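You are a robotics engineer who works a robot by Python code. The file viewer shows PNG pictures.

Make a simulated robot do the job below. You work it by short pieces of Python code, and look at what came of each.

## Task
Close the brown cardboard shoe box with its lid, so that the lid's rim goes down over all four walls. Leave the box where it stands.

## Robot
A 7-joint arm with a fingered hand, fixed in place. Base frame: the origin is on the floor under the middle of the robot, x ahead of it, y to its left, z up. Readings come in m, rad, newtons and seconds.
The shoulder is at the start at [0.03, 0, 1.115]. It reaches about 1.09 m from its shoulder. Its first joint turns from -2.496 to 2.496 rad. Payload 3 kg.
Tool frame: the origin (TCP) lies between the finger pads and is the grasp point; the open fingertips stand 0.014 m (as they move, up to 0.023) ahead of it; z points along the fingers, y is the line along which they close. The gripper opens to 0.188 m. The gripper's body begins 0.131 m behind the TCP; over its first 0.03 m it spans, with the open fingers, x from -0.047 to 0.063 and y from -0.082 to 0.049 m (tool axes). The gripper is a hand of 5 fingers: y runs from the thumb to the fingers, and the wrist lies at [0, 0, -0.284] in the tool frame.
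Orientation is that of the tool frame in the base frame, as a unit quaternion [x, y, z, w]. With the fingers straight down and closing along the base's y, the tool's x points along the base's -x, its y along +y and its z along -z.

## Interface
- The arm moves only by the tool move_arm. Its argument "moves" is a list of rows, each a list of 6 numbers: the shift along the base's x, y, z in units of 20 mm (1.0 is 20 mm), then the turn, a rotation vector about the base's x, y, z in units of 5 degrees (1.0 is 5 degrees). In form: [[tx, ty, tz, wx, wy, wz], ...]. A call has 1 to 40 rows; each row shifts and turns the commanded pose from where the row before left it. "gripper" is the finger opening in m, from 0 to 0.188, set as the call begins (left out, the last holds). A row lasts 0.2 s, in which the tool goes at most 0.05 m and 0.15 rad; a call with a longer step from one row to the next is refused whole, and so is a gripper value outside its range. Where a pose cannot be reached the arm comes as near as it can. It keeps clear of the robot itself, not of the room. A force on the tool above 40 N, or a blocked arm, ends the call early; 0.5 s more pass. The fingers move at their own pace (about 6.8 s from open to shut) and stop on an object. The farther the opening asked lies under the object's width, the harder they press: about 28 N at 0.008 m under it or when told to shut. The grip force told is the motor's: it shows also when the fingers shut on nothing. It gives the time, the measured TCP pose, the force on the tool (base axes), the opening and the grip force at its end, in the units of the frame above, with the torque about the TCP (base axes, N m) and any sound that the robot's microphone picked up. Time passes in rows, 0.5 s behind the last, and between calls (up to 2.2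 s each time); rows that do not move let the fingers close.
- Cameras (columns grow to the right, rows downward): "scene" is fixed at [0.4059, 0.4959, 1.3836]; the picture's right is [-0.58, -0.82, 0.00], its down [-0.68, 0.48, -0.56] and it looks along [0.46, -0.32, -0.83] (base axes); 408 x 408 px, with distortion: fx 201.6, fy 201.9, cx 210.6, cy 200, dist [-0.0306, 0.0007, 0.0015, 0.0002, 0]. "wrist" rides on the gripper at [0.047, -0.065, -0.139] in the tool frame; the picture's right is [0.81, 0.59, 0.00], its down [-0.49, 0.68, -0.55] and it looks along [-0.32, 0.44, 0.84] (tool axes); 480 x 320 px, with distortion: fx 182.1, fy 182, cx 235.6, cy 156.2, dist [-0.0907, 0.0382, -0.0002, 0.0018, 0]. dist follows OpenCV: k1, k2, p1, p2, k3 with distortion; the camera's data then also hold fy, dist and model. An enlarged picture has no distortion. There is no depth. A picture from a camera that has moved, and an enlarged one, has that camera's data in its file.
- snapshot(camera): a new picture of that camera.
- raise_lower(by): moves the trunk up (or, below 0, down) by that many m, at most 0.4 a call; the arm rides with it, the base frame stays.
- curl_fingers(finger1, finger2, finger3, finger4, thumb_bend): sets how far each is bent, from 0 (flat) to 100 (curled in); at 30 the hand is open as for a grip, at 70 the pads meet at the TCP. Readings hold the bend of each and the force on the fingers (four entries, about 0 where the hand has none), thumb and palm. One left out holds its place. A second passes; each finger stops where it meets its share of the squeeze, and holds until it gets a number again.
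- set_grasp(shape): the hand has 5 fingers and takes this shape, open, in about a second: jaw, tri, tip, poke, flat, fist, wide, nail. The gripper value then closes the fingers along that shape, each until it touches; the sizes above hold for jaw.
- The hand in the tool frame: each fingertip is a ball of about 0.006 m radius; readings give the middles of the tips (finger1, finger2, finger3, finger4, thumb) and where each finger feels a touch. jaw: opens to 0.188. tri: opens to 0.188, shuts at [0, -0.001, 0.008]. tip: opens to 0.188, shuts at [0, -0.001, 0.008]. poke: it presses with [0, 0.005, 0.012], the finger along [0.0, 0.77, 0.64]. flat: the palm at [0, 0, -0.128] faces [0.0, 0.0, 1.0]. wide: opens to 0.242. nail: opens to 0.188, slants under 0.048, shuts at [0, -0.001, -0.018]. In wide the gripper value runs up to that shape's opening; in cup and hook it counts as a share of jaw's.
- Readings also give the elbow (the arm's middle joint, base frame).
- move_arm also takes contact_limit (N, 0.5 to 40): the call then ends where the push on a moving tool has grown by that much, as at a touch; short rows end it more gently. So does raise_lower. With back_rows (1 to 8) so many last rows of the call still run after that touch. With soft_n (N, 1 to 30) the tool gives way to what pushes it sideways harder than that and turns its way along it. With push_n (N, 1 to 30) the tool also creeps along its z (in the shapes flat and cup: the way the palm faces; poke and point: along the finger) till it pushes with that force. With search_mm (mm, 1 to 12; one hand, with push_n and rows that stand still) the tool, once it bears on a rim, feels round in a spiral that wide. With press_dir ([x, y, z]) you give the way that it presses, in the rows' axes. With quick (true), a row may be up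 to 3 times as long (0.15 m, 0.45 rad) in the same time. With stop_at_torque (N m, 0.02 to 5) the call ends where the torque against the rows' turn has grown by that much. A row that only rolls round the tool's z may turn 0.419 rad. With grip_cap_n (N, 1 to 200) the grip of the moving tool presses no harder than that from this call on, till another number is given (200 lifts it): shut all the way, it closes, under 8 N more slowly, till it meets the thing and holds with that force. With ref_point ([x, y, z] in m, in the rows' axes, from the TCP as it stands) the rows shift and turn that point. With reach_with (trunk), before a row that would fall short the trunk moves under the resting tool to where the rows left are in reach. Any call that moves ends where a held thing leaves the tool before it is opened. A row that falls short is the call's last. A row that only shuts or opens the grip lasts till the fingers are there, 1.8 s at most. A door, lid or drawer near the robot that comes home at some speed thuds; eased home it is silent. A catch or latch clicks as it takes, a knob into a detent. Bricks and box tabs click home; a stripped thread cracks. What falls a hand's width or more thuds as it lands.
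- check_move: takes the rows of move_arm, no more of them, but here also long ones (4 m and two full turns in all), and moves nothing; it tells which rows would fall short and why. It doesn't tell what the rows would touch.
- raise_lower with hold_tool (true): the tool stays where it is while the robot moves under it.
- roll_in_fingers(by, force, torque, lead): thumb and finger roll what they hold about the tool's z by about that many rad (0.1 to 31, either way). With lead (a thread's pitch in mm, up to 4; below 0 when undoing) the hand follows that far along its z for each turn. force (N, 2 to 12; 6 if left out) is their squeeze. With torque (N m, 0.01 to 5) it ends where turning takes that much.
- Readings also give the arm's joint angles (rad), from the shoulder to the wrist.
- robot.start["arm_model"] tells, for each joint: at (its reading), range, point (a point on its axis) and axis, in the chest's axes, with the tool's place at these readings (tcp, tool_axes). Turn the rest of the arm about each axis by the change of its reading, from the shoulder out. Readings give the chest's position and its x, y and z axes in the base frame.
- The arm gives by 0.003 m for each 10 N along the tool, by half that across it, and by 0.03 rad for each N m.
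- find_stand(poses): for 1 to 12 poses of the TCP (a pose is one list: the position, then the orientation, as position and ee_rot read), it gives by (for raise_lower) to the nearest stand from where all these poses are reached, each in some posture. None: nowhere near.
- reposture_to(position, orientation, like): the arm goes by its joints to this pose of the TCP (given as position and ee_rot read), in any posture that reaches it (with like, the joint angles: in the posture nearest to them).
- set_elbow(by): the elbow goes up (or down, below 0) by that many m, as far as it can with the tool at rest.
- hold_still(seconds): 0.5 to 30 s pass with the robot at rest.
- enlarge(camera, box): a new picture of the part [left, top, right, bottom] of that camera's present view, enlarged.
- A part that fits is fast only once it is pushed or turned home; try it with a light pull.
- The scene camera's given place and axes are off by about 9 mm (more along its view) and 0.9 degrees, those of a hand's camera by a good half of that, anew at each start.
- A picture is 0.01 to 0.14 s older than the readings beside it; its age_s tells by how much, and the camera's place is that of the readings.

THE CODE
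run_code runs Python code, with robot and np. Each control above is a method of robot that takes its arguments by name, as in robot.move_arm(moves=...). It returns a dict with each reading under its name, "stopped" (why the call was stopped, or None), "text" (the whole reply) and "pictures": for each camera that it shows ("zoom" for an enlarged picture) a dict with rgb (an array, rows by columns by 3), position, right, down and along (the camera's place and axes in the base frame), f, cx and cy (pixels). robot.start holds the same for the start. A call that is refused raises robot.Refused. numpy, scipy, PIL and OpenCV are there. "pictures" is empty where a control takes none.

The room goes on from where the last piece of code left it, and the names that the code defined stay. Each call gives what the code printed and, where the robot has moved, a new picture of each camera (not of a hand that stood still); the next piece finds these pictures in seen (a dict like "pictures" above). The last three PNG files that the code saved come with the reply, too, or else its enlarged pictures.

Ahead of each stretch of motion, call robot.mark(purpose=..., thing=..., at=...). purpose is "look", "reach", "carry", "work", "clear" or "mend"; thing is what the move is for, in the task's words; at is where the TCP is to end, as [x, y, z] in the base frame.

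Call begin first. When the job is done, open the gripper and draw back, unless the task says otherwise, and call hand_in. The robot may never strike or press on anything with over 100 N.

Request:
begin()

```text
The code runs in /workdir/runs/start0.
time: 0.0
position: [0.5327, 0.08, 1.0399]
ee_rot: [0.001, 1.0, 0.0, 0.0]
contact_force: [1.0, -0.4, 0.1]
ft_torque: [0.01, 0.03, -0.01]
opening: 0.1879
finger_force: 0.1
shape: jaw
bend: [30.0, 30.0, 30.0, 30.0, 30.0]
finger forces: [0.0, 0.1, 0.0, 0.0, 0.1, 0.0]
fingertips: [[0.0948, -0.0307, 0.009], [0.0591, 0.0809, 0.0071], [-0.059, 0.0797, 0.0078], [-0.0948, -0.031, 0.0079], [-0.0004, -0.0999, 0.0083]]
joint angles: [-0.019, 0.248, -0.122, 0.316, 0.199, 0.375, -1.47]
elbow: [0.3625, 0.0601, 1.4753]
trunk travel left (down, up): [-0.223, 0.267]
chest position: [-0.0, -0.0009, 1.2001]
chest axes: [[1.0, -0.0002, 0.0], [0.0002, 1.0, 0.0], [0.0, 0.0, 1.0]]
at 0 s; pictures: scene, wrist
```

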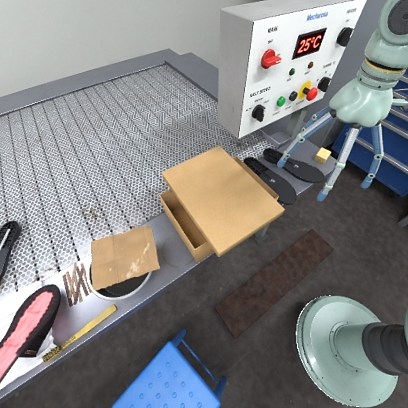

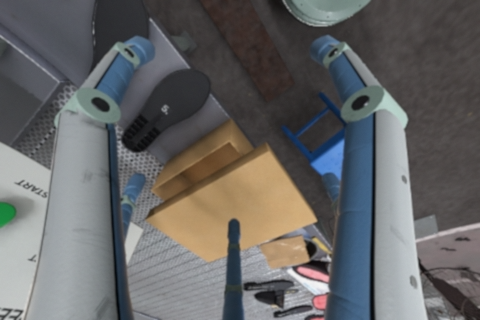

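```python
import numpy as np, cv2
from PIL import Image
s=robot.start
print(s.keys())
for k,p in s['pictures'].items():
    print(k,{a:b for a,b in p.items() if a!='rgb'})
print(s['arm_model'])
z1=robot.enlarge(camera='scene',box=[150,130,300,280])
z2=robot.enlarge(camera='wrist',box=[130,100,330,280])
for z in (z1,z2):
    p=z['pictures']['zoom']; print({a:b for a,b in p.items() if a!='rgb'},p['rgb'].shape)
```

```text
dict_keys(['stopped', 'text', 'time', 'position', 'ee_rot', 'contact_force', 'ft_torque', 'opening', 'finger_force', 'shape', 'bend', 'finger forces', 'fingertips', 'joint angles', 'elbow', 'trunk travel left (down, up)', 'chest position', 'chest axes', 'pictures', 'arm_model'])
scene {'position': array([0.4059, 0.4959, 1.3836]), 'right': array([-0.5751, -0.818 ,  0.    ]), 'down': array([-0.6772,  0.4761, -0.561 ]), 'along': array([ 0.4589, -0.3227, -0.8278]), 'f': 201.6, 'cx': 210.6, 'cy': 200.0, 'fy': 201.9, 'dist': array([-0.0306,  0.0007,  0.0015,  0.0002,  0.    ]), 'model': 'radial', 'age_s': 0.078}
wrist {'position': array([0.4857, 0.0155, 1.1783]), 'right': array([-0.8076,  0.5897,  0.001 ]), 'down': array([0.4945, 0.6763, 0.5459]), 'along': array([ 0.3213,  0.4413, -0.8378]), 'f': 182.1, 'cx': 235.6, 'cy': 156.2, 'fy': 182.0, 'dist': array([-0.0907,  0.0382, -0.0002,  0.0018,  0.    ]), 'model': 'radial', 'age_s': 0.014}
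{'at': [-0.01868, 0.24853, -0.12287, 0.31538, 0.19914, 0.37577, -1.46904], 'range': [[-2.46091, 2.46091], [-0.41888, 0.64577], [-0.62832, 0.62832], [-0.29671, 0.64577], [-2.86234, 2.86234], [-0.68068, 0.68068], [-3.00197, 3.00197]], 'point': [[0.03, 0.0, -0.085], [0.0738, 0.0008, 0.112], [0.1556, 0.0098, 0.2008], [0.3641, 0.0629, 0.2748], [0.4186, 0.0684, 0.2488], [0.5325, 0.0799, 0.1239], [0.5325, 0.0799, 0.0639]], 'axis': [[0.0, 0.0, -1.0], [-0.0558, 2.9995, 0.0], [1.4693, 0.0273, -1.3567], [-0.7319, 3.867, -0.7147], [0.8986, 0.0907, -0.4293], [-0.3014, 2.9848, 0.0], [0.0, 0.0, -1.0]], 'slides': [False, False, False, False, False, False, False], 'tcp': [0.5325, 0.0799, -0.1599], 'tool_axes': [[-1.0, 0.0011, 0.0], [0.0011, 1.0, 0.0], [0.0, 0.0, -1.0]]}
{'position': array([0.4059, 0.4959, 1.3836]), 'right': array([-0.5751, -0.818 ,  0.    ]), 'down': array([-0.6772,  0.4761, -0.561 ]), 'along': array([ 0.4589, -0.3227, -0.8278]), 'f': 543.0, 'cx': 164.5, 'cy': 190.8, 'age_s': 0.078} (408, 408, 3)
{'position': array([0.4857, 0.0155, 1.1783]), 'right': array([-0.8076,  0.5897,  0.001 ]), 'down': array([0.4945, 0.6763, 0.5459]), 'along': array([ 0.3213,  0.4413, -0.8378]), 'f': 308.2, 'cx': 250.9, 'cy': 98.5, 'age_s': 0.014} (320, 480, 3)
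at 0 s; pictures: 002_zoom.png, 003_zoom.png
```

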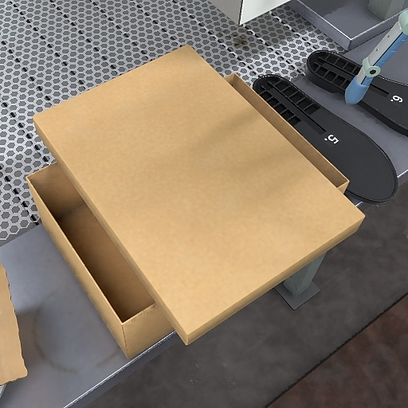

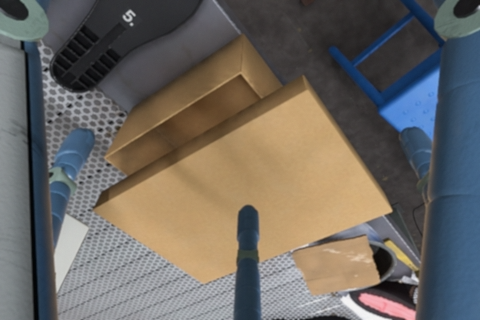

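```python
def ray(p,u,v):
    if 'dist' in p and p.get('dist') is not None:
        K=np.array([[p['f'],0,p['cx']],[0,p.get('fy',p['f']),p['cy']],[0,0,1]])
        x,y=cv2.undistortPoints(np.array([[[u,v]]],float),K,np.array(p['dist']))[0,0]
    else:
        x=(u-p['cx'])/p['f'];y=(v-p['cy'])/p['f']
    d=p['right']*x+p['down']*y+p['along']
    return np.array(p['position']),d/np.linalg.norm(d)
def proj(p,P):
    d=np.array(P)-p['position']
    c=np.stack([d@p['right'],d@p['down'],d@p['along']],-1)
    if 'dist' in p:
        K=np.array([[p['f'],0,p['cx']],[0,p.get('fy',p['f']),p['cy']],[0,0,1]])
        r=cv2.projectPoints(c.reshape(-1,3),np.zeros(3),np.zeros(3),K,np.array(p['dist']))[0].reshape(-1,2)
        return r[0] if c.ndim==1 else r
    return np.stack([p['cx']+p['f']*c[...,0]/c[...,2],p['cy']+p['f']*c[...,1]/c[...,2]],-1)
def tri(*rs):
    A=np.zeros((3,3));b=np.zeros(3)
    for o,d in rs:
        M=np.eye(3)-np.outer(d,d);A+=M;b+=M@o
    P=np.linalg.solve(A,b)
    return P,[float(np.linalg.norm(np.cross(P-o,d))) for o,d in rs]
def onz(r,z):
    o,d=r;return o+d*(z-o[2])/d[2]
def zoom(cam,box):
    return robot.enlarge(camera=cam,box=box)['pictures']['zoom']
def save(p,name,k=2):
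    im=Image.fromarray(p['rgb'] if isinstance(p,dict) else p); im.resize((im.width*k,im.height*k),Image.BICUBIC).save(name)
Z1=z1['pictures']['zoom'];Z2=z2['pictures']['zoom']
save(Z1,'a.png',3);save(Z2,'b.png',3)
```

```text
at 0 s; pictures: a.png, b.png
```

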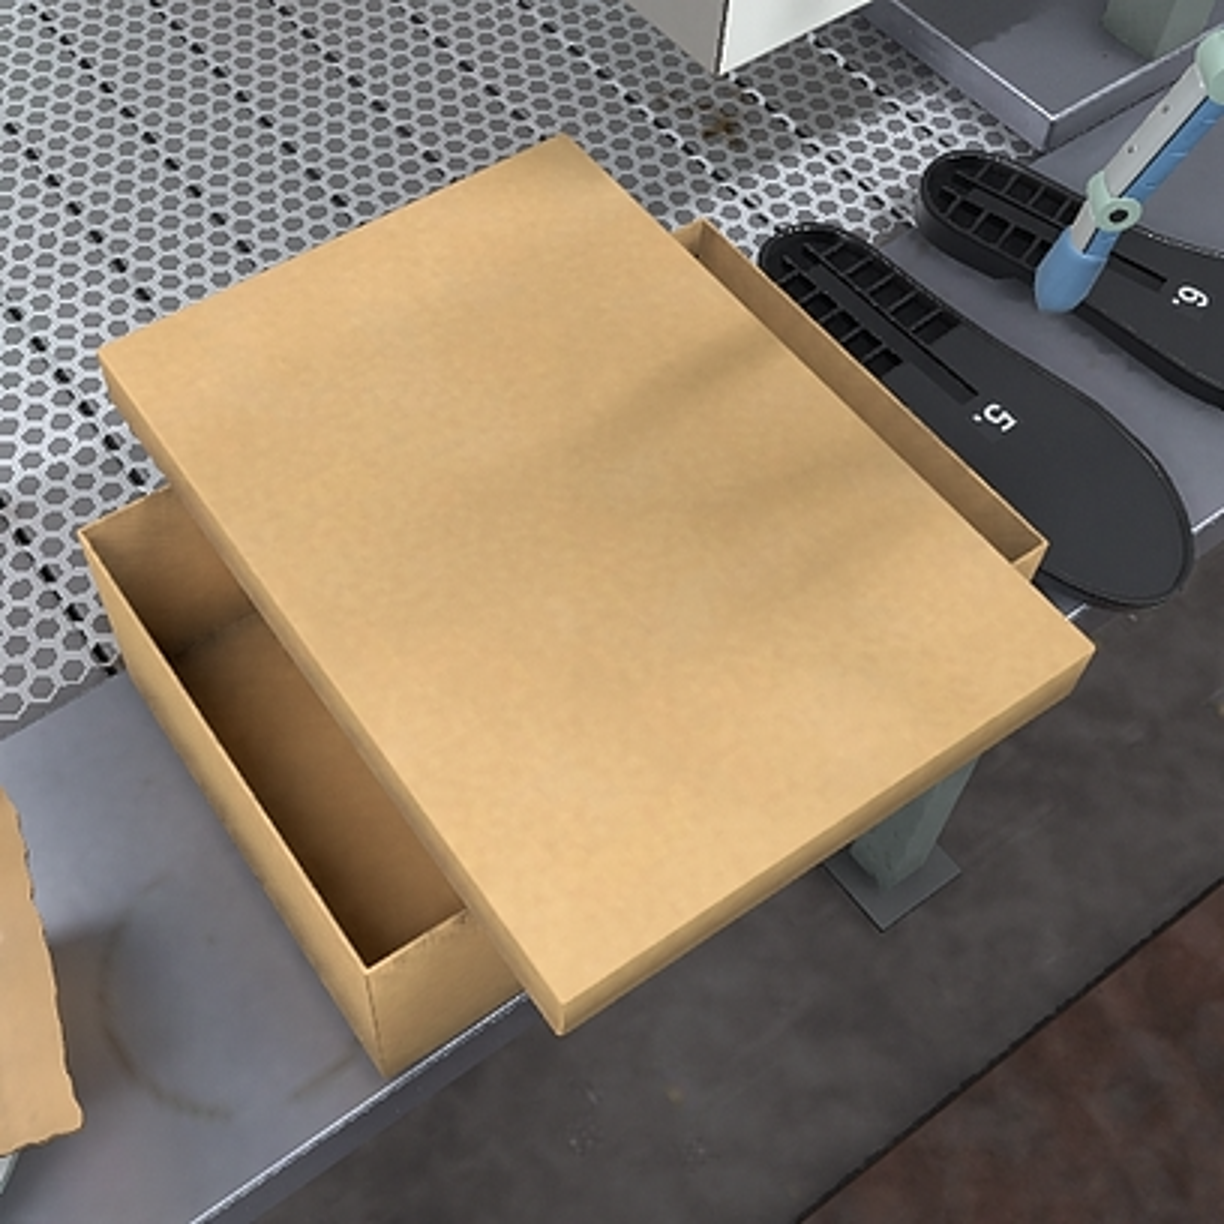

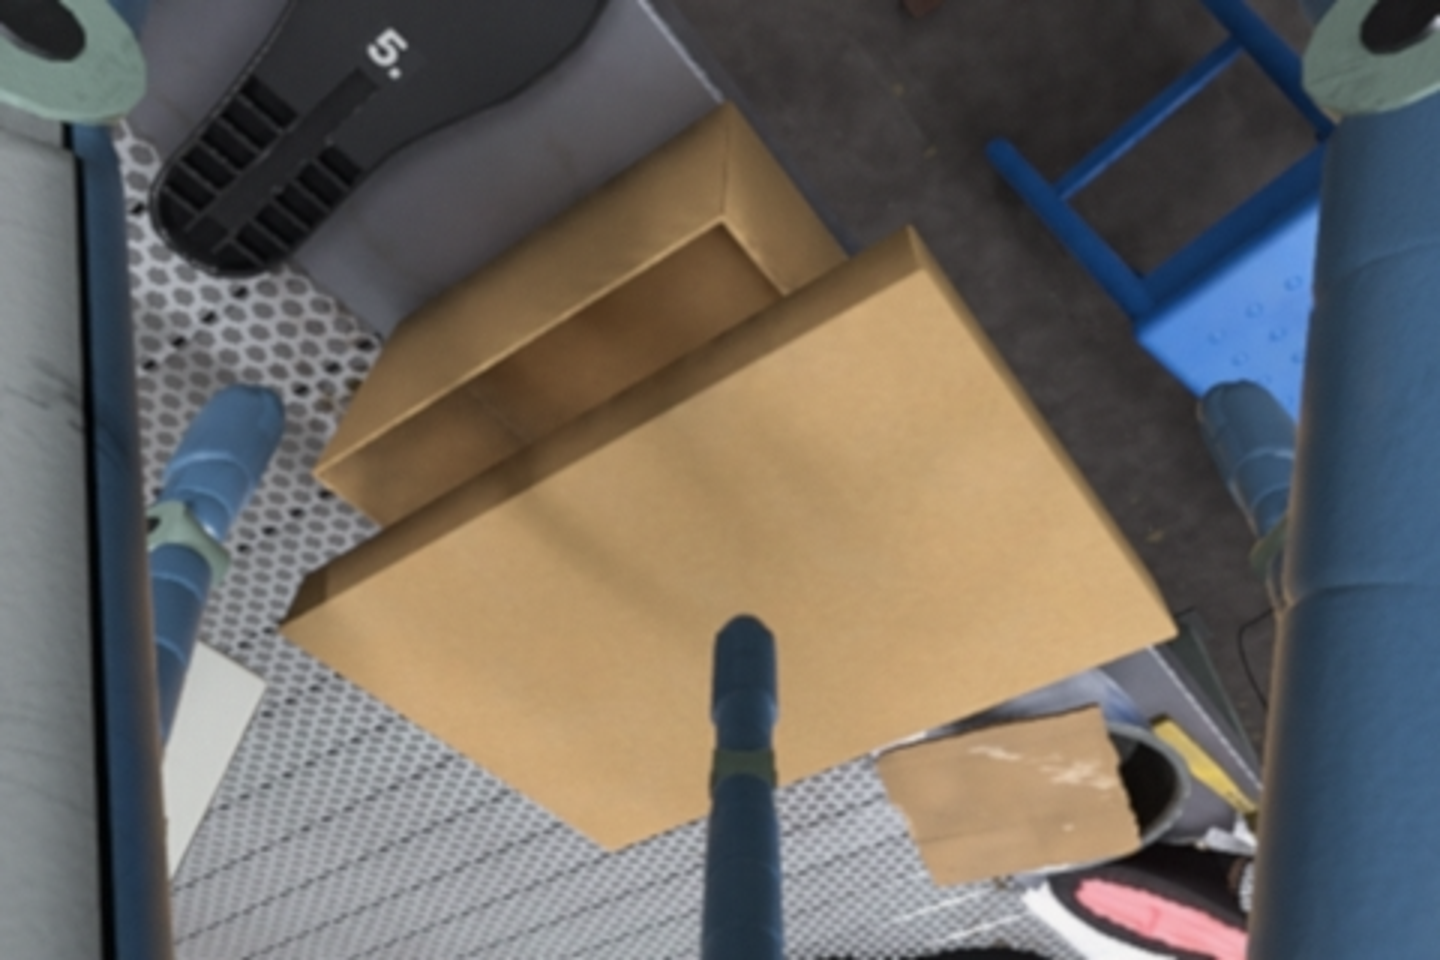

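```python
def r3(p,uv,k=3): return ray(p,(uv[0]+.5)/k-.5,(uv[1]+.5)/k-.5)
S=dict(A=(562,134),B=(98,354),C=(566,1003),D=(1097,648),a=(701,219),b=(80,532),c=(368,970),d=(1048,541),Dl=(1072,692),Cl=(561,1037),cl=(386,1078))
W=dict(A=(279,628),B=(612,852),C=(1178,634),D=(918,267),a=(314,472),d=(723,217),Dl=(910,226),Al=(305,575),dl=(729,103))
P={}
for k in S:
    if k in W:
        P[k],e=tri(r3(Z1,S[k]),r3(Z2,W[k]));print(k,P[k].round(4),np.round(e,4))
for a,b in ['AB','BC','CD','DA','ad']:
    print(a,b,np.linalg.norm(P[a]-P[b]))
for zz in (0.88,0.89,0.90,0.91):
    Q={k:onz(r3(Z1,S[k]),zz) for k in 'abcd'}
    print(zz,{k:v.round(3) for k,v in Q.items()},[round(np.linalg.norm(Q[a]-Q[b]),4) for a,b in ['ab','bc','cd','da']])
```

```text
A [0.8317 0.1632 0.9269] [0.0067 0.0067]
B [0.8344 0.3791 0.9288] [0.0085 0.0085]
C [0.5308 0.3872 0.9293] [0.006 0.006]
D [0.5278 0.1704 0.9241] [0.0059 0.0059]
a [0.7818 0.1257 0.8971] [0.0068 0.0068]
d [0.5771 0.1306 0.8965] [0.0056 0.0056]
Dl [0.5271 0.1714 0.8966] [0.0057 0.0057]
A B 0.21590045637341712
B C 0.30368872280458903
C D 0.2169245580405269
D A 0.30395878619479866
a d 0.20475680087991596
0.88 {'a': array([0.786, 0.118, 0.88 ]), 'b': array([0.791, 0.417, 0.88 ]), 'c': array([0.583, 0.421, 0.88 ]), 'd': array([0.577, 0.12 , 0.88 ])} [np.float64(0.2998), np.float64(0.2085), np.float64(0.3015), np.float64(0.2098)]
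0.89 {'a': array([0.779, 0.125, 0.89 ]), 'b': array([0.784, 0.419, 0.89 ]), 'c': array([0.579, 0.423, 0.89 ]), 'd': array([0.573, 0.127, 0.89 ])} [np.float64(0.2939), np.float64(0.2043), np.float64(0.2955), np.float64(0.2056)]
0.9 {'a': array([0.771, 0.133, 0.9  ]), 'b': array([0.776, 0.421, 0.9  ]), 'c': array([0.576, 0.424, 0.9  ]), 'd': array([0.57 , 0.135, 0.9  ])} [np.float64(0.2879), np.float64(0.2002), np.float64(0.2895), np.float64(0.2014)]
0.91 {'a': array([0.764, 0.14 , 0.91 ]), 'b': array([0.768, 0.422, 0.91 ]), 'c': array([0.572, 0.426, 0.91 ]), 'd': array([0.567, 0.142, 0.91 ])} [np.float64(0.2819), np.float64(0.1961), np.float64(0.2835), np.float64(0.1973)]
at 0 s; pictures: none, as the robot has not moved
```

```python
H0=zoom('scene',[268,70,408,210]);save(H0,'a.png',3)
from scipy.spatial.transform import Rotation as Rot
def down(yaw): return (Rot.from_euler('z',yaw,degrees=True)*Rot.from_quat([0,1,0,0]))
for yaw in (0,90,-90,180):
    for z in (0.97,0.90):
        mv=[[ (0.68-0.5327)/.02,(0.275-0.08)/.02,(z-1.04)/.02,0,0,yaw/5]]
        print(yaw,z,robot.check_move(moves=mv)['text'])
```

```text
0 0.97 would fall short: row 1 (row 1: the arm can't take that pose from this posture; short by 0.07 m and 0.0 rad; no clear posture reaches the last pose from here; it does with the tool turned by [0.192, -0.192, 0.0] rad about the base axes; with reach_with the robot looks for a place from which the rows are in reach)
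fingertips at the last pose, as now bent (base frame): [[0.585, 0.244, 0.962], [0.621, 0.356, 0.962], [0.739, 0.356, 0.962], [0.775, 0.244, 0.962], [0.68, 0.175, 0.962]]
0 0.9 would fall short: row 1 (row 1: the arm can't take that pose from this posture; short by 0.072 m and 0.0 rad; no clear posture reaches the last pose from here; it does with the tool turned by [0.192, -0.192, 0.0] rad about the base axes; with reach_with the robot looks for a place from which the rows are in reach)
fingertips at the last pose, as now bent (base frame): [[0.585, 0.244, 0.892], [0.621, 0.356, 0.892], [0.739, 0.356, 0.892], [0.775, 0.244, 0.892], [0.68, 0.175, 0.892]]
90 0.97 would fall short: row 1 (row 1: the arm can't take that pose from this posture; short by 0.067 m and 0.419 rad; no clear posture reaches the last pose from here; it does with the tool turned by [0.0, -0.262, 0.0] rad about the base axes; with reach_with the robot looks for a place from which the rows are in reach)
fingertips at the last pose, as now bent (base frame): [[0.711, 0.18, 0.962], [0.599, 0.216, 0.962], [0.599, 0.334, 0.962], [0.711, 0.37, 0.962], [0.78, 0.275, 0.962]]
90 0.9 would fall short: row 1 (row 1: the arm can't take that pose from this posture; short by 0.069 m and 0.367 rad; no clear posture reaches the last pose from here; it does with the tool turned by [0.0, -0.262, 0.0] rad about the base axes; with reach_with the robot looks for a place from which the rows are in reach)
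fingertips at the last pose, as now bent (base frame): [[0.711, 0.18, 0.892], [0.599, 0.216, 0.892], [0.599, 0.334, 0.892], [0.711, 0.37, 0.892], [0.78, 0.275, 0.892]]
-90 0.97 would fall short: row 1 (row 1: the arm can't take that pose from this posture; short by 0.067 m and 0.401 rad; no clear posture reaches the last pose from here; it does with the tool turned by [0.192, -0.192, 0.0] rad about the base axes; with reach_with the robot looks for a place from which the rows are in reach)
fingertips at the last pose, as now bent (base frame): [[0.649, 0.37, 0.962], [0.761, 0.334, 0.962], [0.761, 0.216, 0.962], [0.649, 0.18, 0.962], [0.58, 0.275, 0.962]]
-90 0.9 would fall short: row 1 (row 1: the arm can't take that pose from this posture; short by 0.07 m and 0.384 rad; no clear posture reaches the last pose from here; it does with the tool turned by [0.192, -0.192, 0.0] rad about the base axes; with reach_with the robot looks for a place from which the rows are in reach)
fingertips at the last pose, as now bent (base frame): [[0.649, 0.37, 0.892], [0.761, 0.334, 0.892], [0.761, 0.216, 0.892], [0.649, 0.18, 0.892], [0.58, 0.275, 0.892]]
180 0.97 would fall short: row 1 (row 1: joint 7 at its end (1 is at the shoulder); short by 0.097 m and 1.204 rad; no clear posture reaches the last pose from here; it does with the tool turned by [0.192, -0.192, 0.0] rad about the base axes; with reach_with the robot looks for a place from which the rows are in reach)
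fingertips at the last pose, as now bent (base frame): [[0.775, 0.306, 0.962], [0.739, 0.194, 0.962], [0.621, 0.194, 0.962], [0.585, 0.306, 0.962], [0.68, 0.375, 0.962]]
180 0.9 would fall short: row 1 (row 1: joint 7 at its end (1 is at the shoulder); short by 0.107 m and 1.204 rad; no clear posture reaches the last pose from here; it does with the tool turned by [0.192, -0.192, 0.0] rad about the base axes; with reach_with the robot looks for a place from which the rows are in reach)
fingertips at the last pose, as now bent (base frame): [[0.775, 0.306, 0.892], [0.739, 0.194, 0.892], [0.621, 0.194, 0.892], [0.585, 0.306, 0.892], [0.68, 0.375, 0.892]]
at 0 s; pictures: scene, wrist, a.png
```

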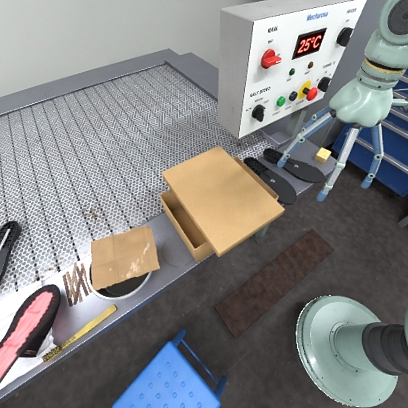

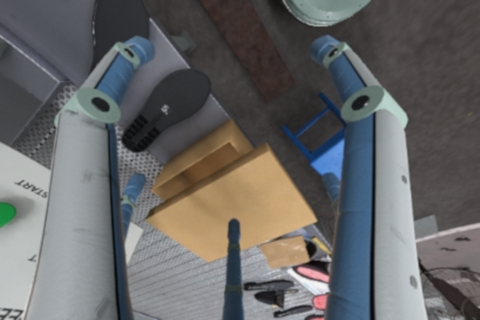

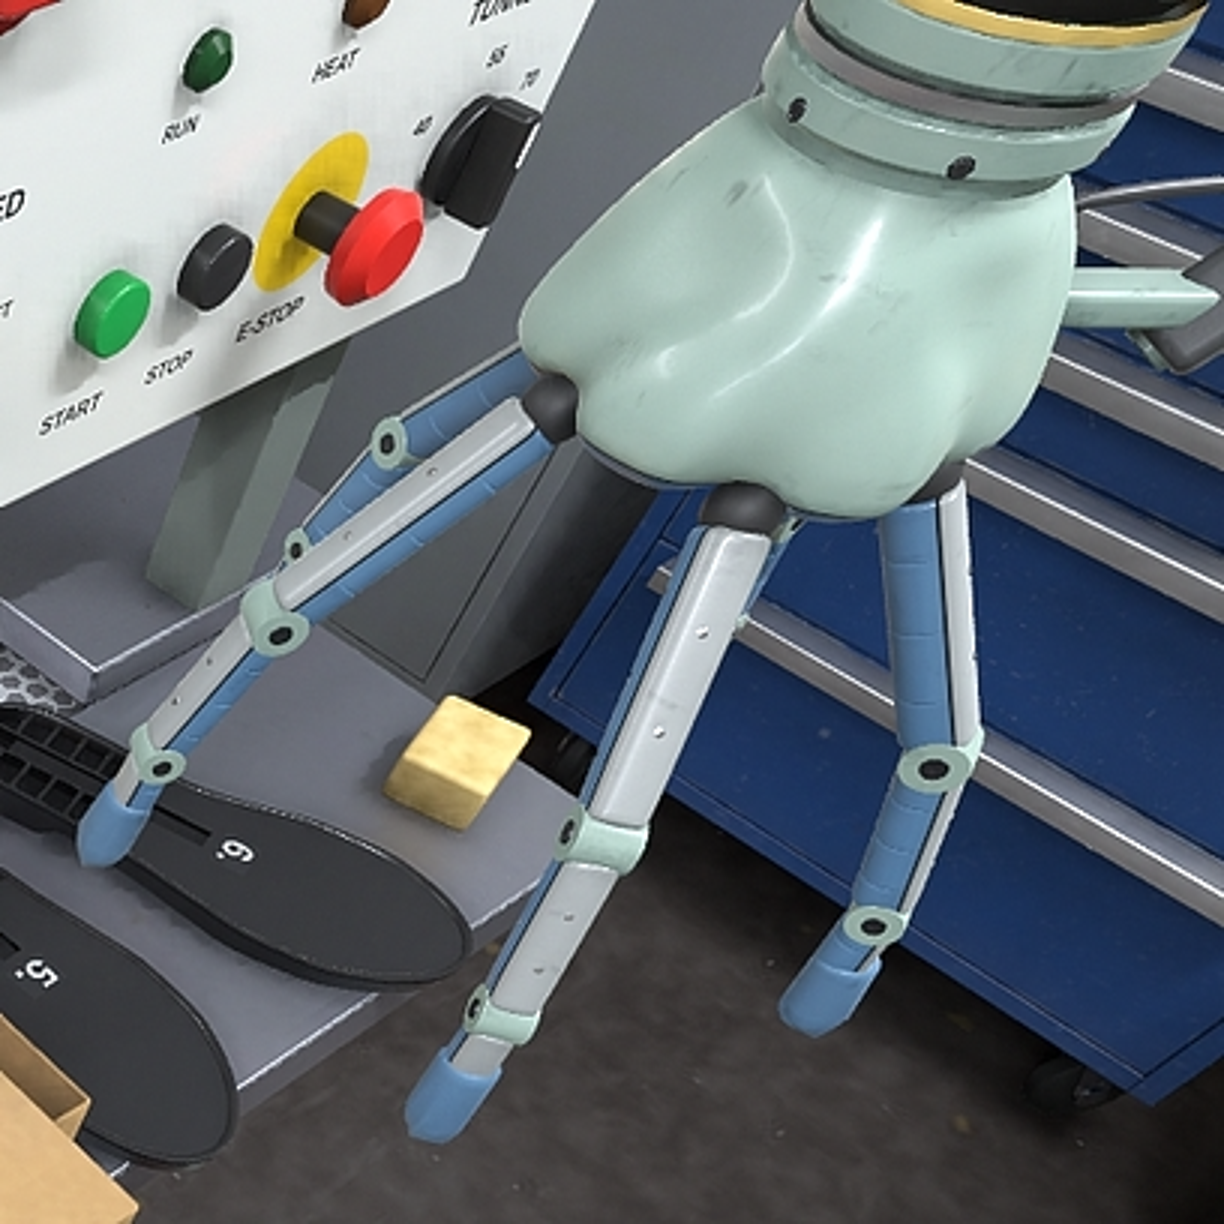

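```python
def pose(p,R): return list(map(float,p))+list(map(float,R.as_quat()))
for z in (0.88,0.92,0.96,1.0):
    for yaw in (0,90,-90):
        r=robot.find_stand(poses=[pose([0.68,0.275,z],down(yaw))])
        print(z,yaw,r['text'])
```

```text
0.88 0 by: None
0.88 90 by: None
0.88 -90 by: None
0.92 0 by: None
0.92 90 by: None
0.92 -90 by: None
0.96 0 by: None
0.96 90 by: None
0.96 -90 by: None
1.0 0 by: None
1.0 90 by: None
1.0 -90 by: None
at 0 s; pictures: scene, wrist
```

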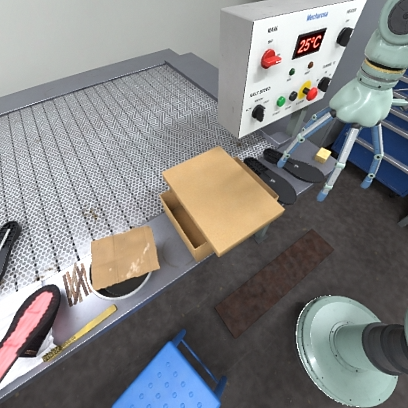

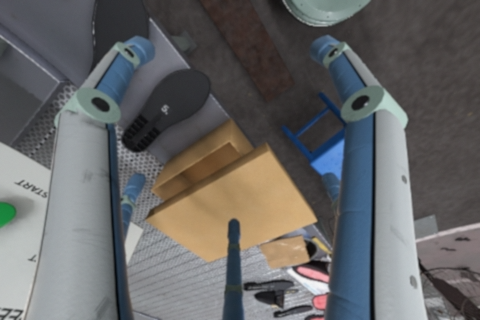

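```python
import time
sh=np.array([0.03,0,0]);az=np.arctan2(0.275,0.65);u=np.array([np.cos(az),np.sin(az),0]);tax=np.array([np.sin(az),-np.cos(az),0])
def lean(deg,yaw): return Rot.from_rotvec(tax*np.radians(deg))*down(yaw)
print(lean(10,0).apply([0,0,1]))
t0=time.time()
for tilt in (0,4,8,12):
    out=[]
    for r_ in (0.62,0.64,0.66,0.68,0.70,0.72):
        p=sh+u*r_+[0,0,0.90]
        out.append((r_,robot.find_stand(poses=[pose(p,lean(tilt,0))])['text']))
    print(tilt,out)
print(time.time()-t0)
```

```text
[ 0.15992428  0.06766027 -0.98480775]
0 [(0.62, 'by: 0.0'), (0.64, 'by: 0.0'), (0.66, 'by: None'), (0.68, 'by: None'), (0.7, 'by: None'), (0.72, 'by: None')]
4 [(0.62, 'by: 0.0'), (0.64, 'by: 0.0'), (0.66, 'by: 0.0'), (0.68, 'by: None'), (0.7, 'by: None'), (0.72, 'by: None')]
8 [(0.62, 'by: 0.0'), (0.64, 'by: 0.0'), (0.66, 'by: 0.0'), (0.68, 'by: 0.0'), (0.7, 'by: None'), (0.72, 'by: None')]
12 [(0.62, 'by: 0.0'), (0.64, 'by: 0.0'), (0.66, 'by: 0.0'), (0.68, 'by: 0.0'), (0.7, 'by: 0.0'), (0.72, 'by: 0.0')]
1.2870445251464844
at 0 s; pictures: scene, wrist
```

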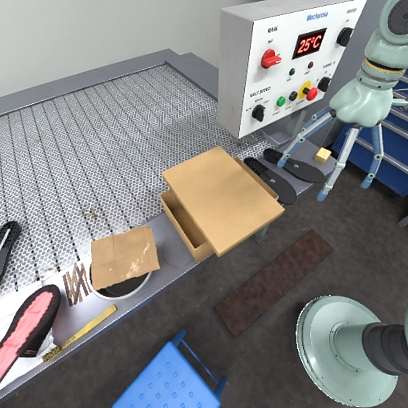

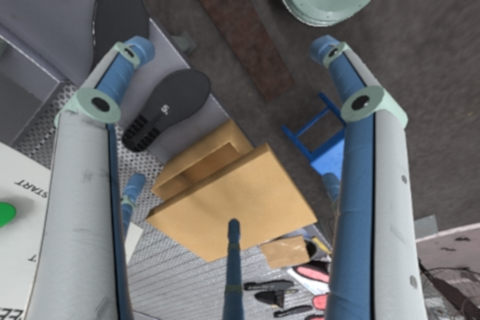

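```python
R0=Rot.from_quat(s['ee_rot']);p0=np.array(s['position'])
ang={1:-18,2:54,3:126,4:198,5:-90}
obs={1:[(925,480),(935,768),(873,927),(815,1005)],2:[(742,510),(603,840),(503,1015),(438,1110)],3:[(552,405),(272,620),(155,758),(103,840)]}
for f,pts in obs.items():
    a=np.radians(ang[f]);er=R0.apply([np.cos(a),np.sin(a),0]);n=R0.apply([-np.sin(a),np.cos(a),0]);ez=R0.apply([0,0,1])
    o_=[]
    for uv in pts:
        o,d=r3(H0,uv);X=o+d*((p0-o)@n)/(d@n);o_.append((round((X-p0)@er,4),round((X-p0)@ez,4)))
    tip=p0+er*0.1+ez*0.008
    print(f,np.array(o_).tolist(),'tip proj',(proj(H0,tip)*3+1).round(0),'d.n',round(d@n,2))
W0=s['pictures']['wrist']
for f in ang:
    a=np.radians(ang[f]);print(f,(proj(W0,p0+R0.apply([.1*np.cos(a),.1*np.sin(a),.008]))*3+1).round(0))
save(W0,'b.png',3)
```

```text
1 [[0.0432, -0.1271], [0.0844, -0.0667], [0.0998, -0.0203], [0.1036, 0.0092]] tip proj [804. 996.] d.n -0.76
2 [[0.0455, -0.1316], [0.0884, -0.0763], [0.1031, -0.0312], [0.1075, 0.0027]] tip proj [ 430. 1099.] d.n -0.29
3 [[0.0373, -0.1279], [0.0778, -0.0681], [0.0928, -0.0208], [0.0979, 0.0117]] tip proj [100. 831.] d.n 0.66
1 [960. 123.]
2 [986. 507.]
3 [708. 643.]
4 [431. 507.]
5 [457. 124.]
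at 0 s; pictures: b.png
```

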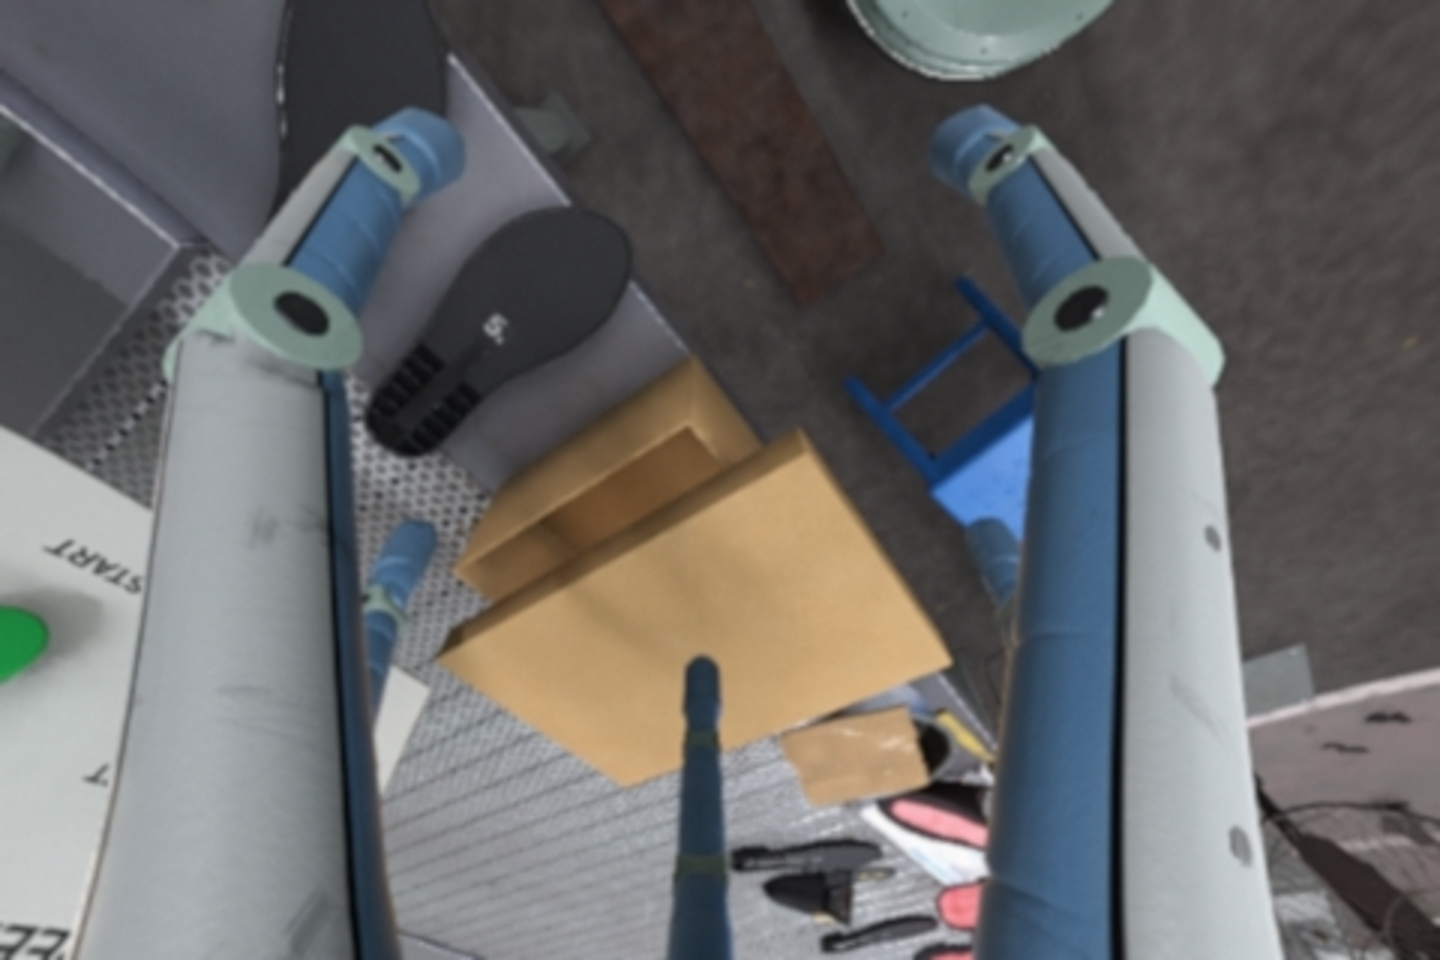

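```python
print('panel corner',tri(r3(Z1,(720,74)),r3(Z2,(265,686))))
print('5.',tri(r3(Z1,(998,416)),r3(Z2,(387,48))))
print('start btn',tri(r3(H0,(117,320)),ray(W0,2,214)))
o,d=r3(Z2,W['dl']);t=np.linalg.lstsq(d[:2,None],(onz(r3(Z2,W['d']),0.897)-o)[:2],rcond=None)[0][0];print(o+d*t)
o,d=r3(Z1,S['cl']);t=np.linalg.lstsq(d[:2,None],(onz(r3(Z1,S['c']),0.897)-o)[:2],rcond=None)[0][0];print(o+d*t)
Za=zoom('scene',[180,215,248,283]);Zb=zoom('scene',[140,155,208,223]);Zc=zoom('scene',[235,160,303,228]);Zd=zoom('scene',[195,125,263,193])
save(Za,'a.png',3);save(Zb,'b.png',3);save(Zc,'c.png',3)
```

```text
panel corner (array([0.76638639, 0.14095453, 0.99133736]), [0.007398588450971184, 0.007398588450971059])
5. (array([0.67330045, 0.0256871 , 0.80171299]), [0.006147766962054121, 0.006147766962054462])
start btn (array([ 0.75279437, -0.00449133,  1.06195627]), [0.0039648285447766675, 0.003964828544776327])
[0.58301738 0.13095882 0.79125421]
[0.57697138 0.42403976 0.7874964 ]
at 0 s; pictures: a.png, b.png, c.png
```

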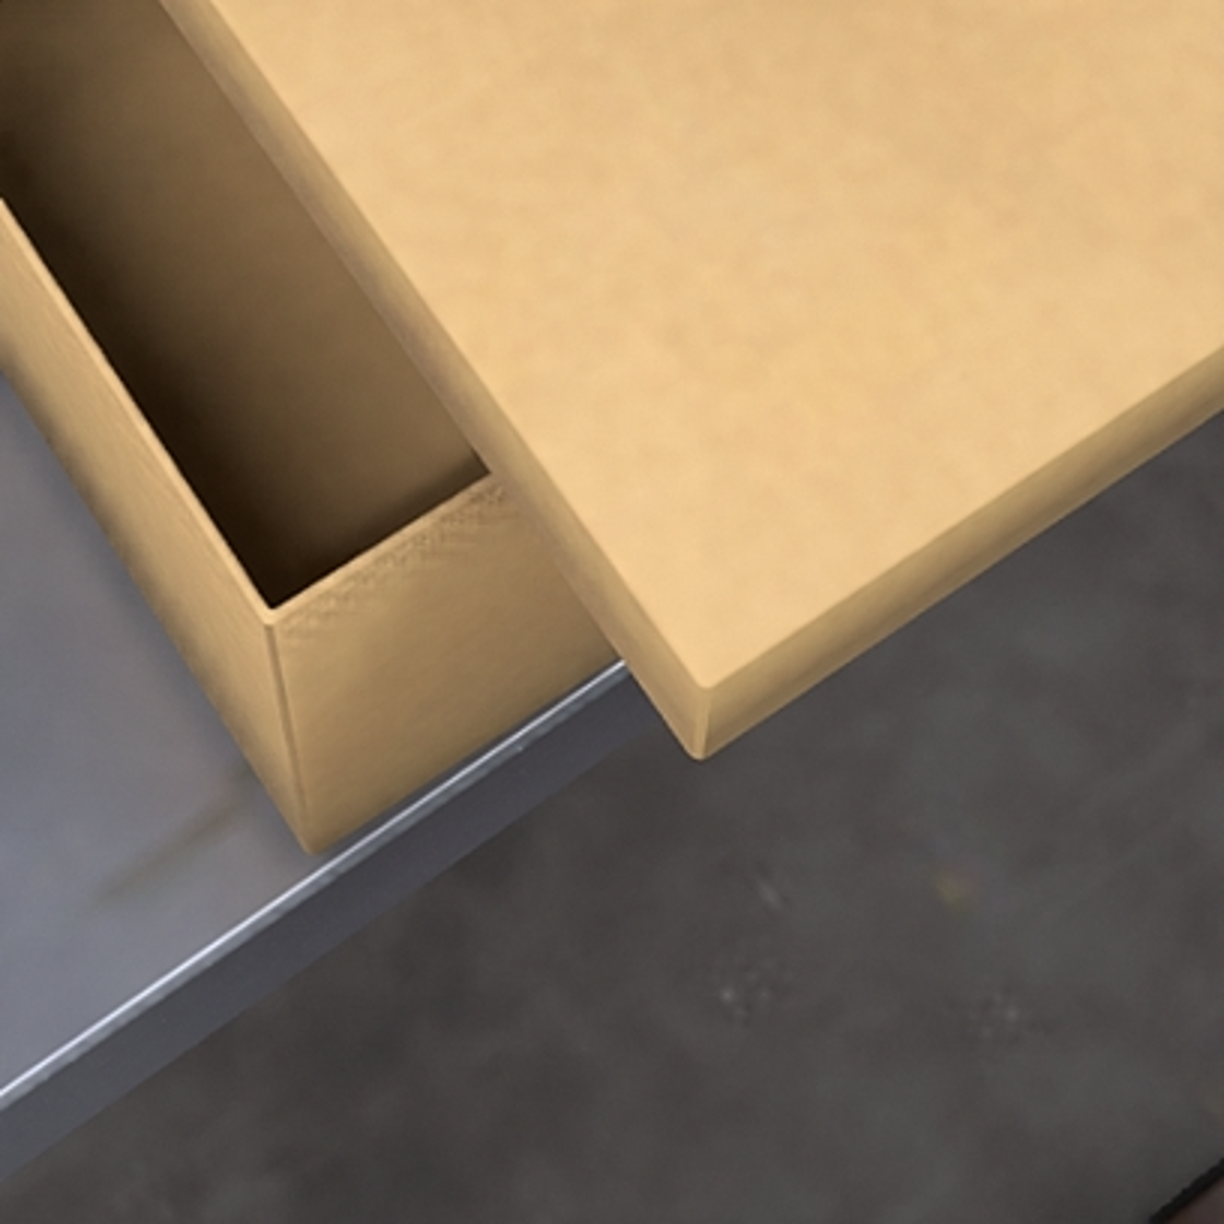

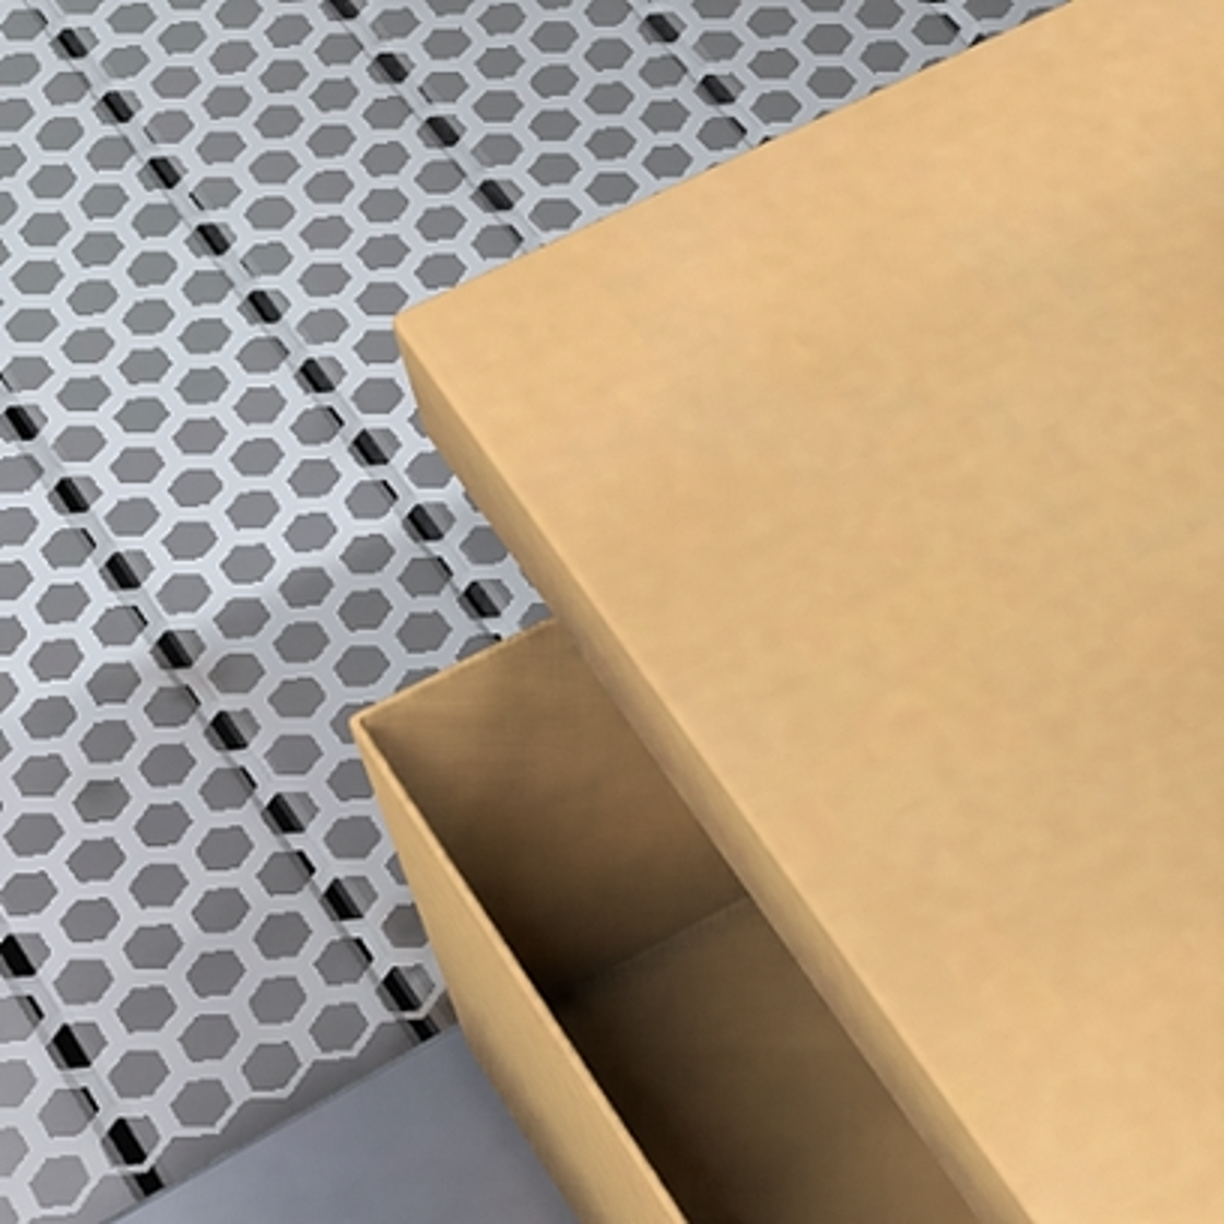

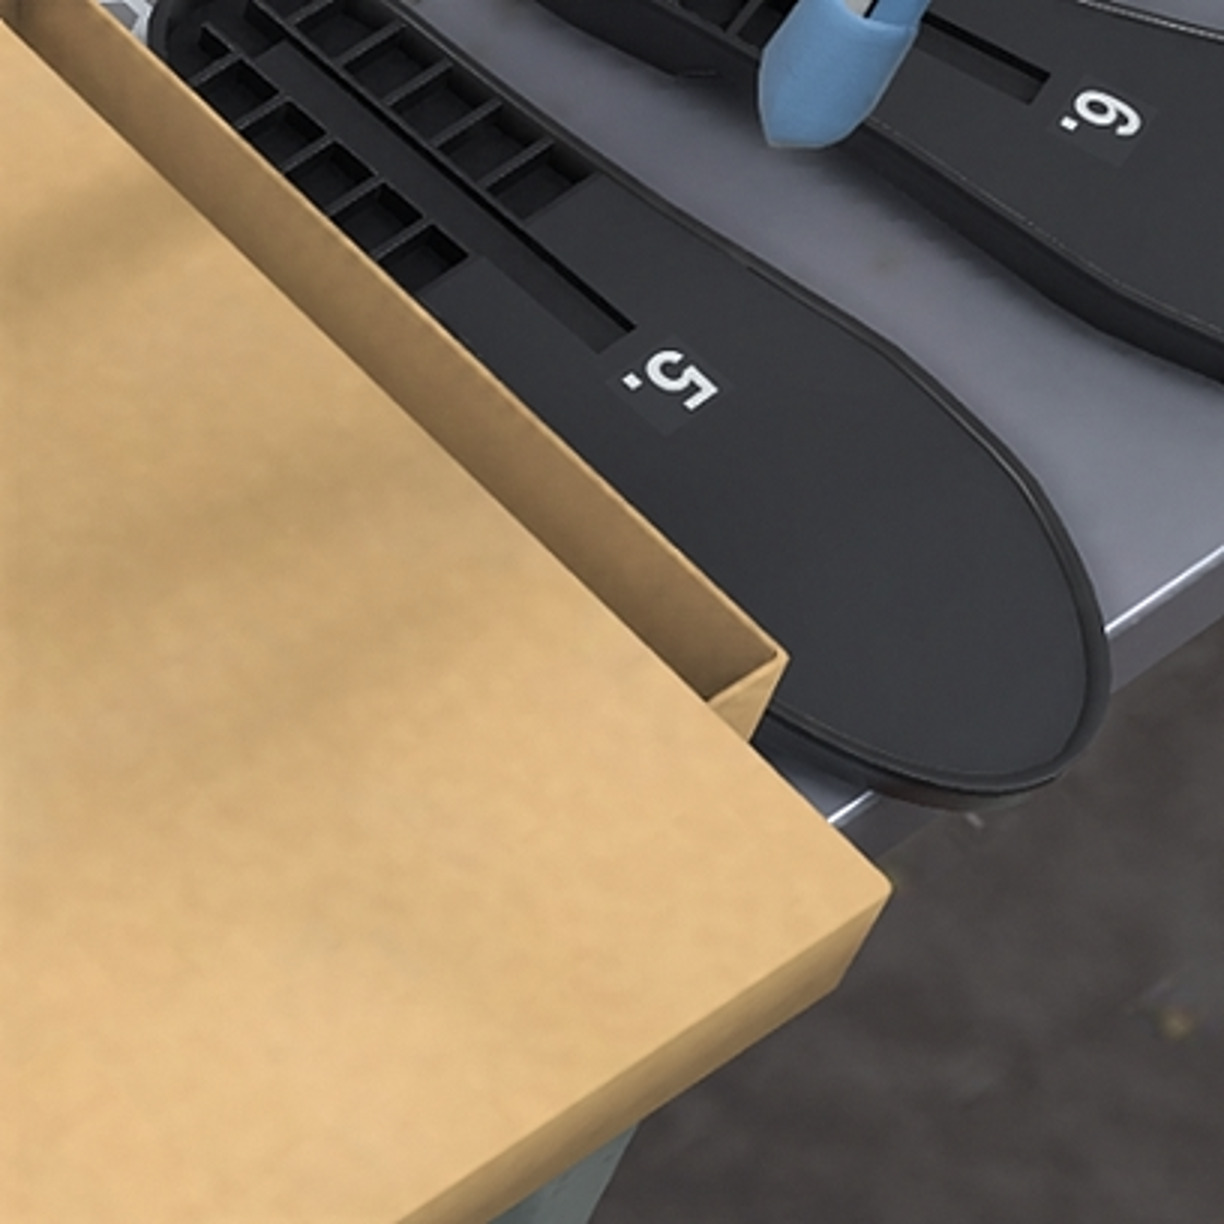

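```python
Zw0=[zoom('wrist',[135,160,255,240]),zoom('wrist',[205,105,325,185]),zoom('wrist',[200,190,320,270])]
Zw0_pose=(p0.copy(),R0)
robot.mark(purpose='reach',thing='lid of the shoe box',at=[0.63,0.28,0.90])
r=robot.curl_fingers(finger1=0,finger2=0,finger3=0,finger4=0,thumb_bend=0)
print(r['text'])
ft=np.array(r['fingertips']);print(np.hypot(ft[:,0],ft[:,1]),ft[:,2])
H1=zoom('scene',[258,60,408,210]);save(H1,'a.png',3)
```

```text
time: 1.1
position: [0.5327, 0.0802, 1.0399]
ee_rot: [0.001, 1.0, 0.0, 0.0]
contact_force: [-0.2, 0.4, -0.7]
mean force: [-0.02, 0.11, -0.03]
ft_torque: [-0.02, 0.01, 0.01]
opening: 0.1511
finger_force: 0.0
shape: fingers
bend: [0.0, 0.0, 0.0, 0.0, 3.0]
finger forces: [0.0, 0.1, 0.1, 0.1, 0.1, 0.0]
fingertips: [[0.1357, -0.0442, -0.0171], [0.0839, 0.1154, -0.0173], [-0.0841, 0.1151, -0.0165], [-0.1359, -0.0438, -0.0171], [0.0001, -0.1397, -0.0166]]
joint angles: [-0.019, 0.248, -0.122, 0.316, 0.199, 0.375, -1.47]
elbow: [0.3625, 0.0601, 1.4753]
trunk travel left (down, up): [-0.223, 0.267]
chest position: [-0.0, -0.0009, 1.2001]
chest axes: [[1.0, 0.0, 0.0], [0.0, 1.0, 0.0], [0.0, 0.0, 1.0]]
[0.14271696 0.14267575 0.14255111 0.14278393 0.13970004] [-0.0171 -0.0173 -0.0165 -0.0171 -0.0166]
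at 1 s; pictures: scene, wrist, a.png
```

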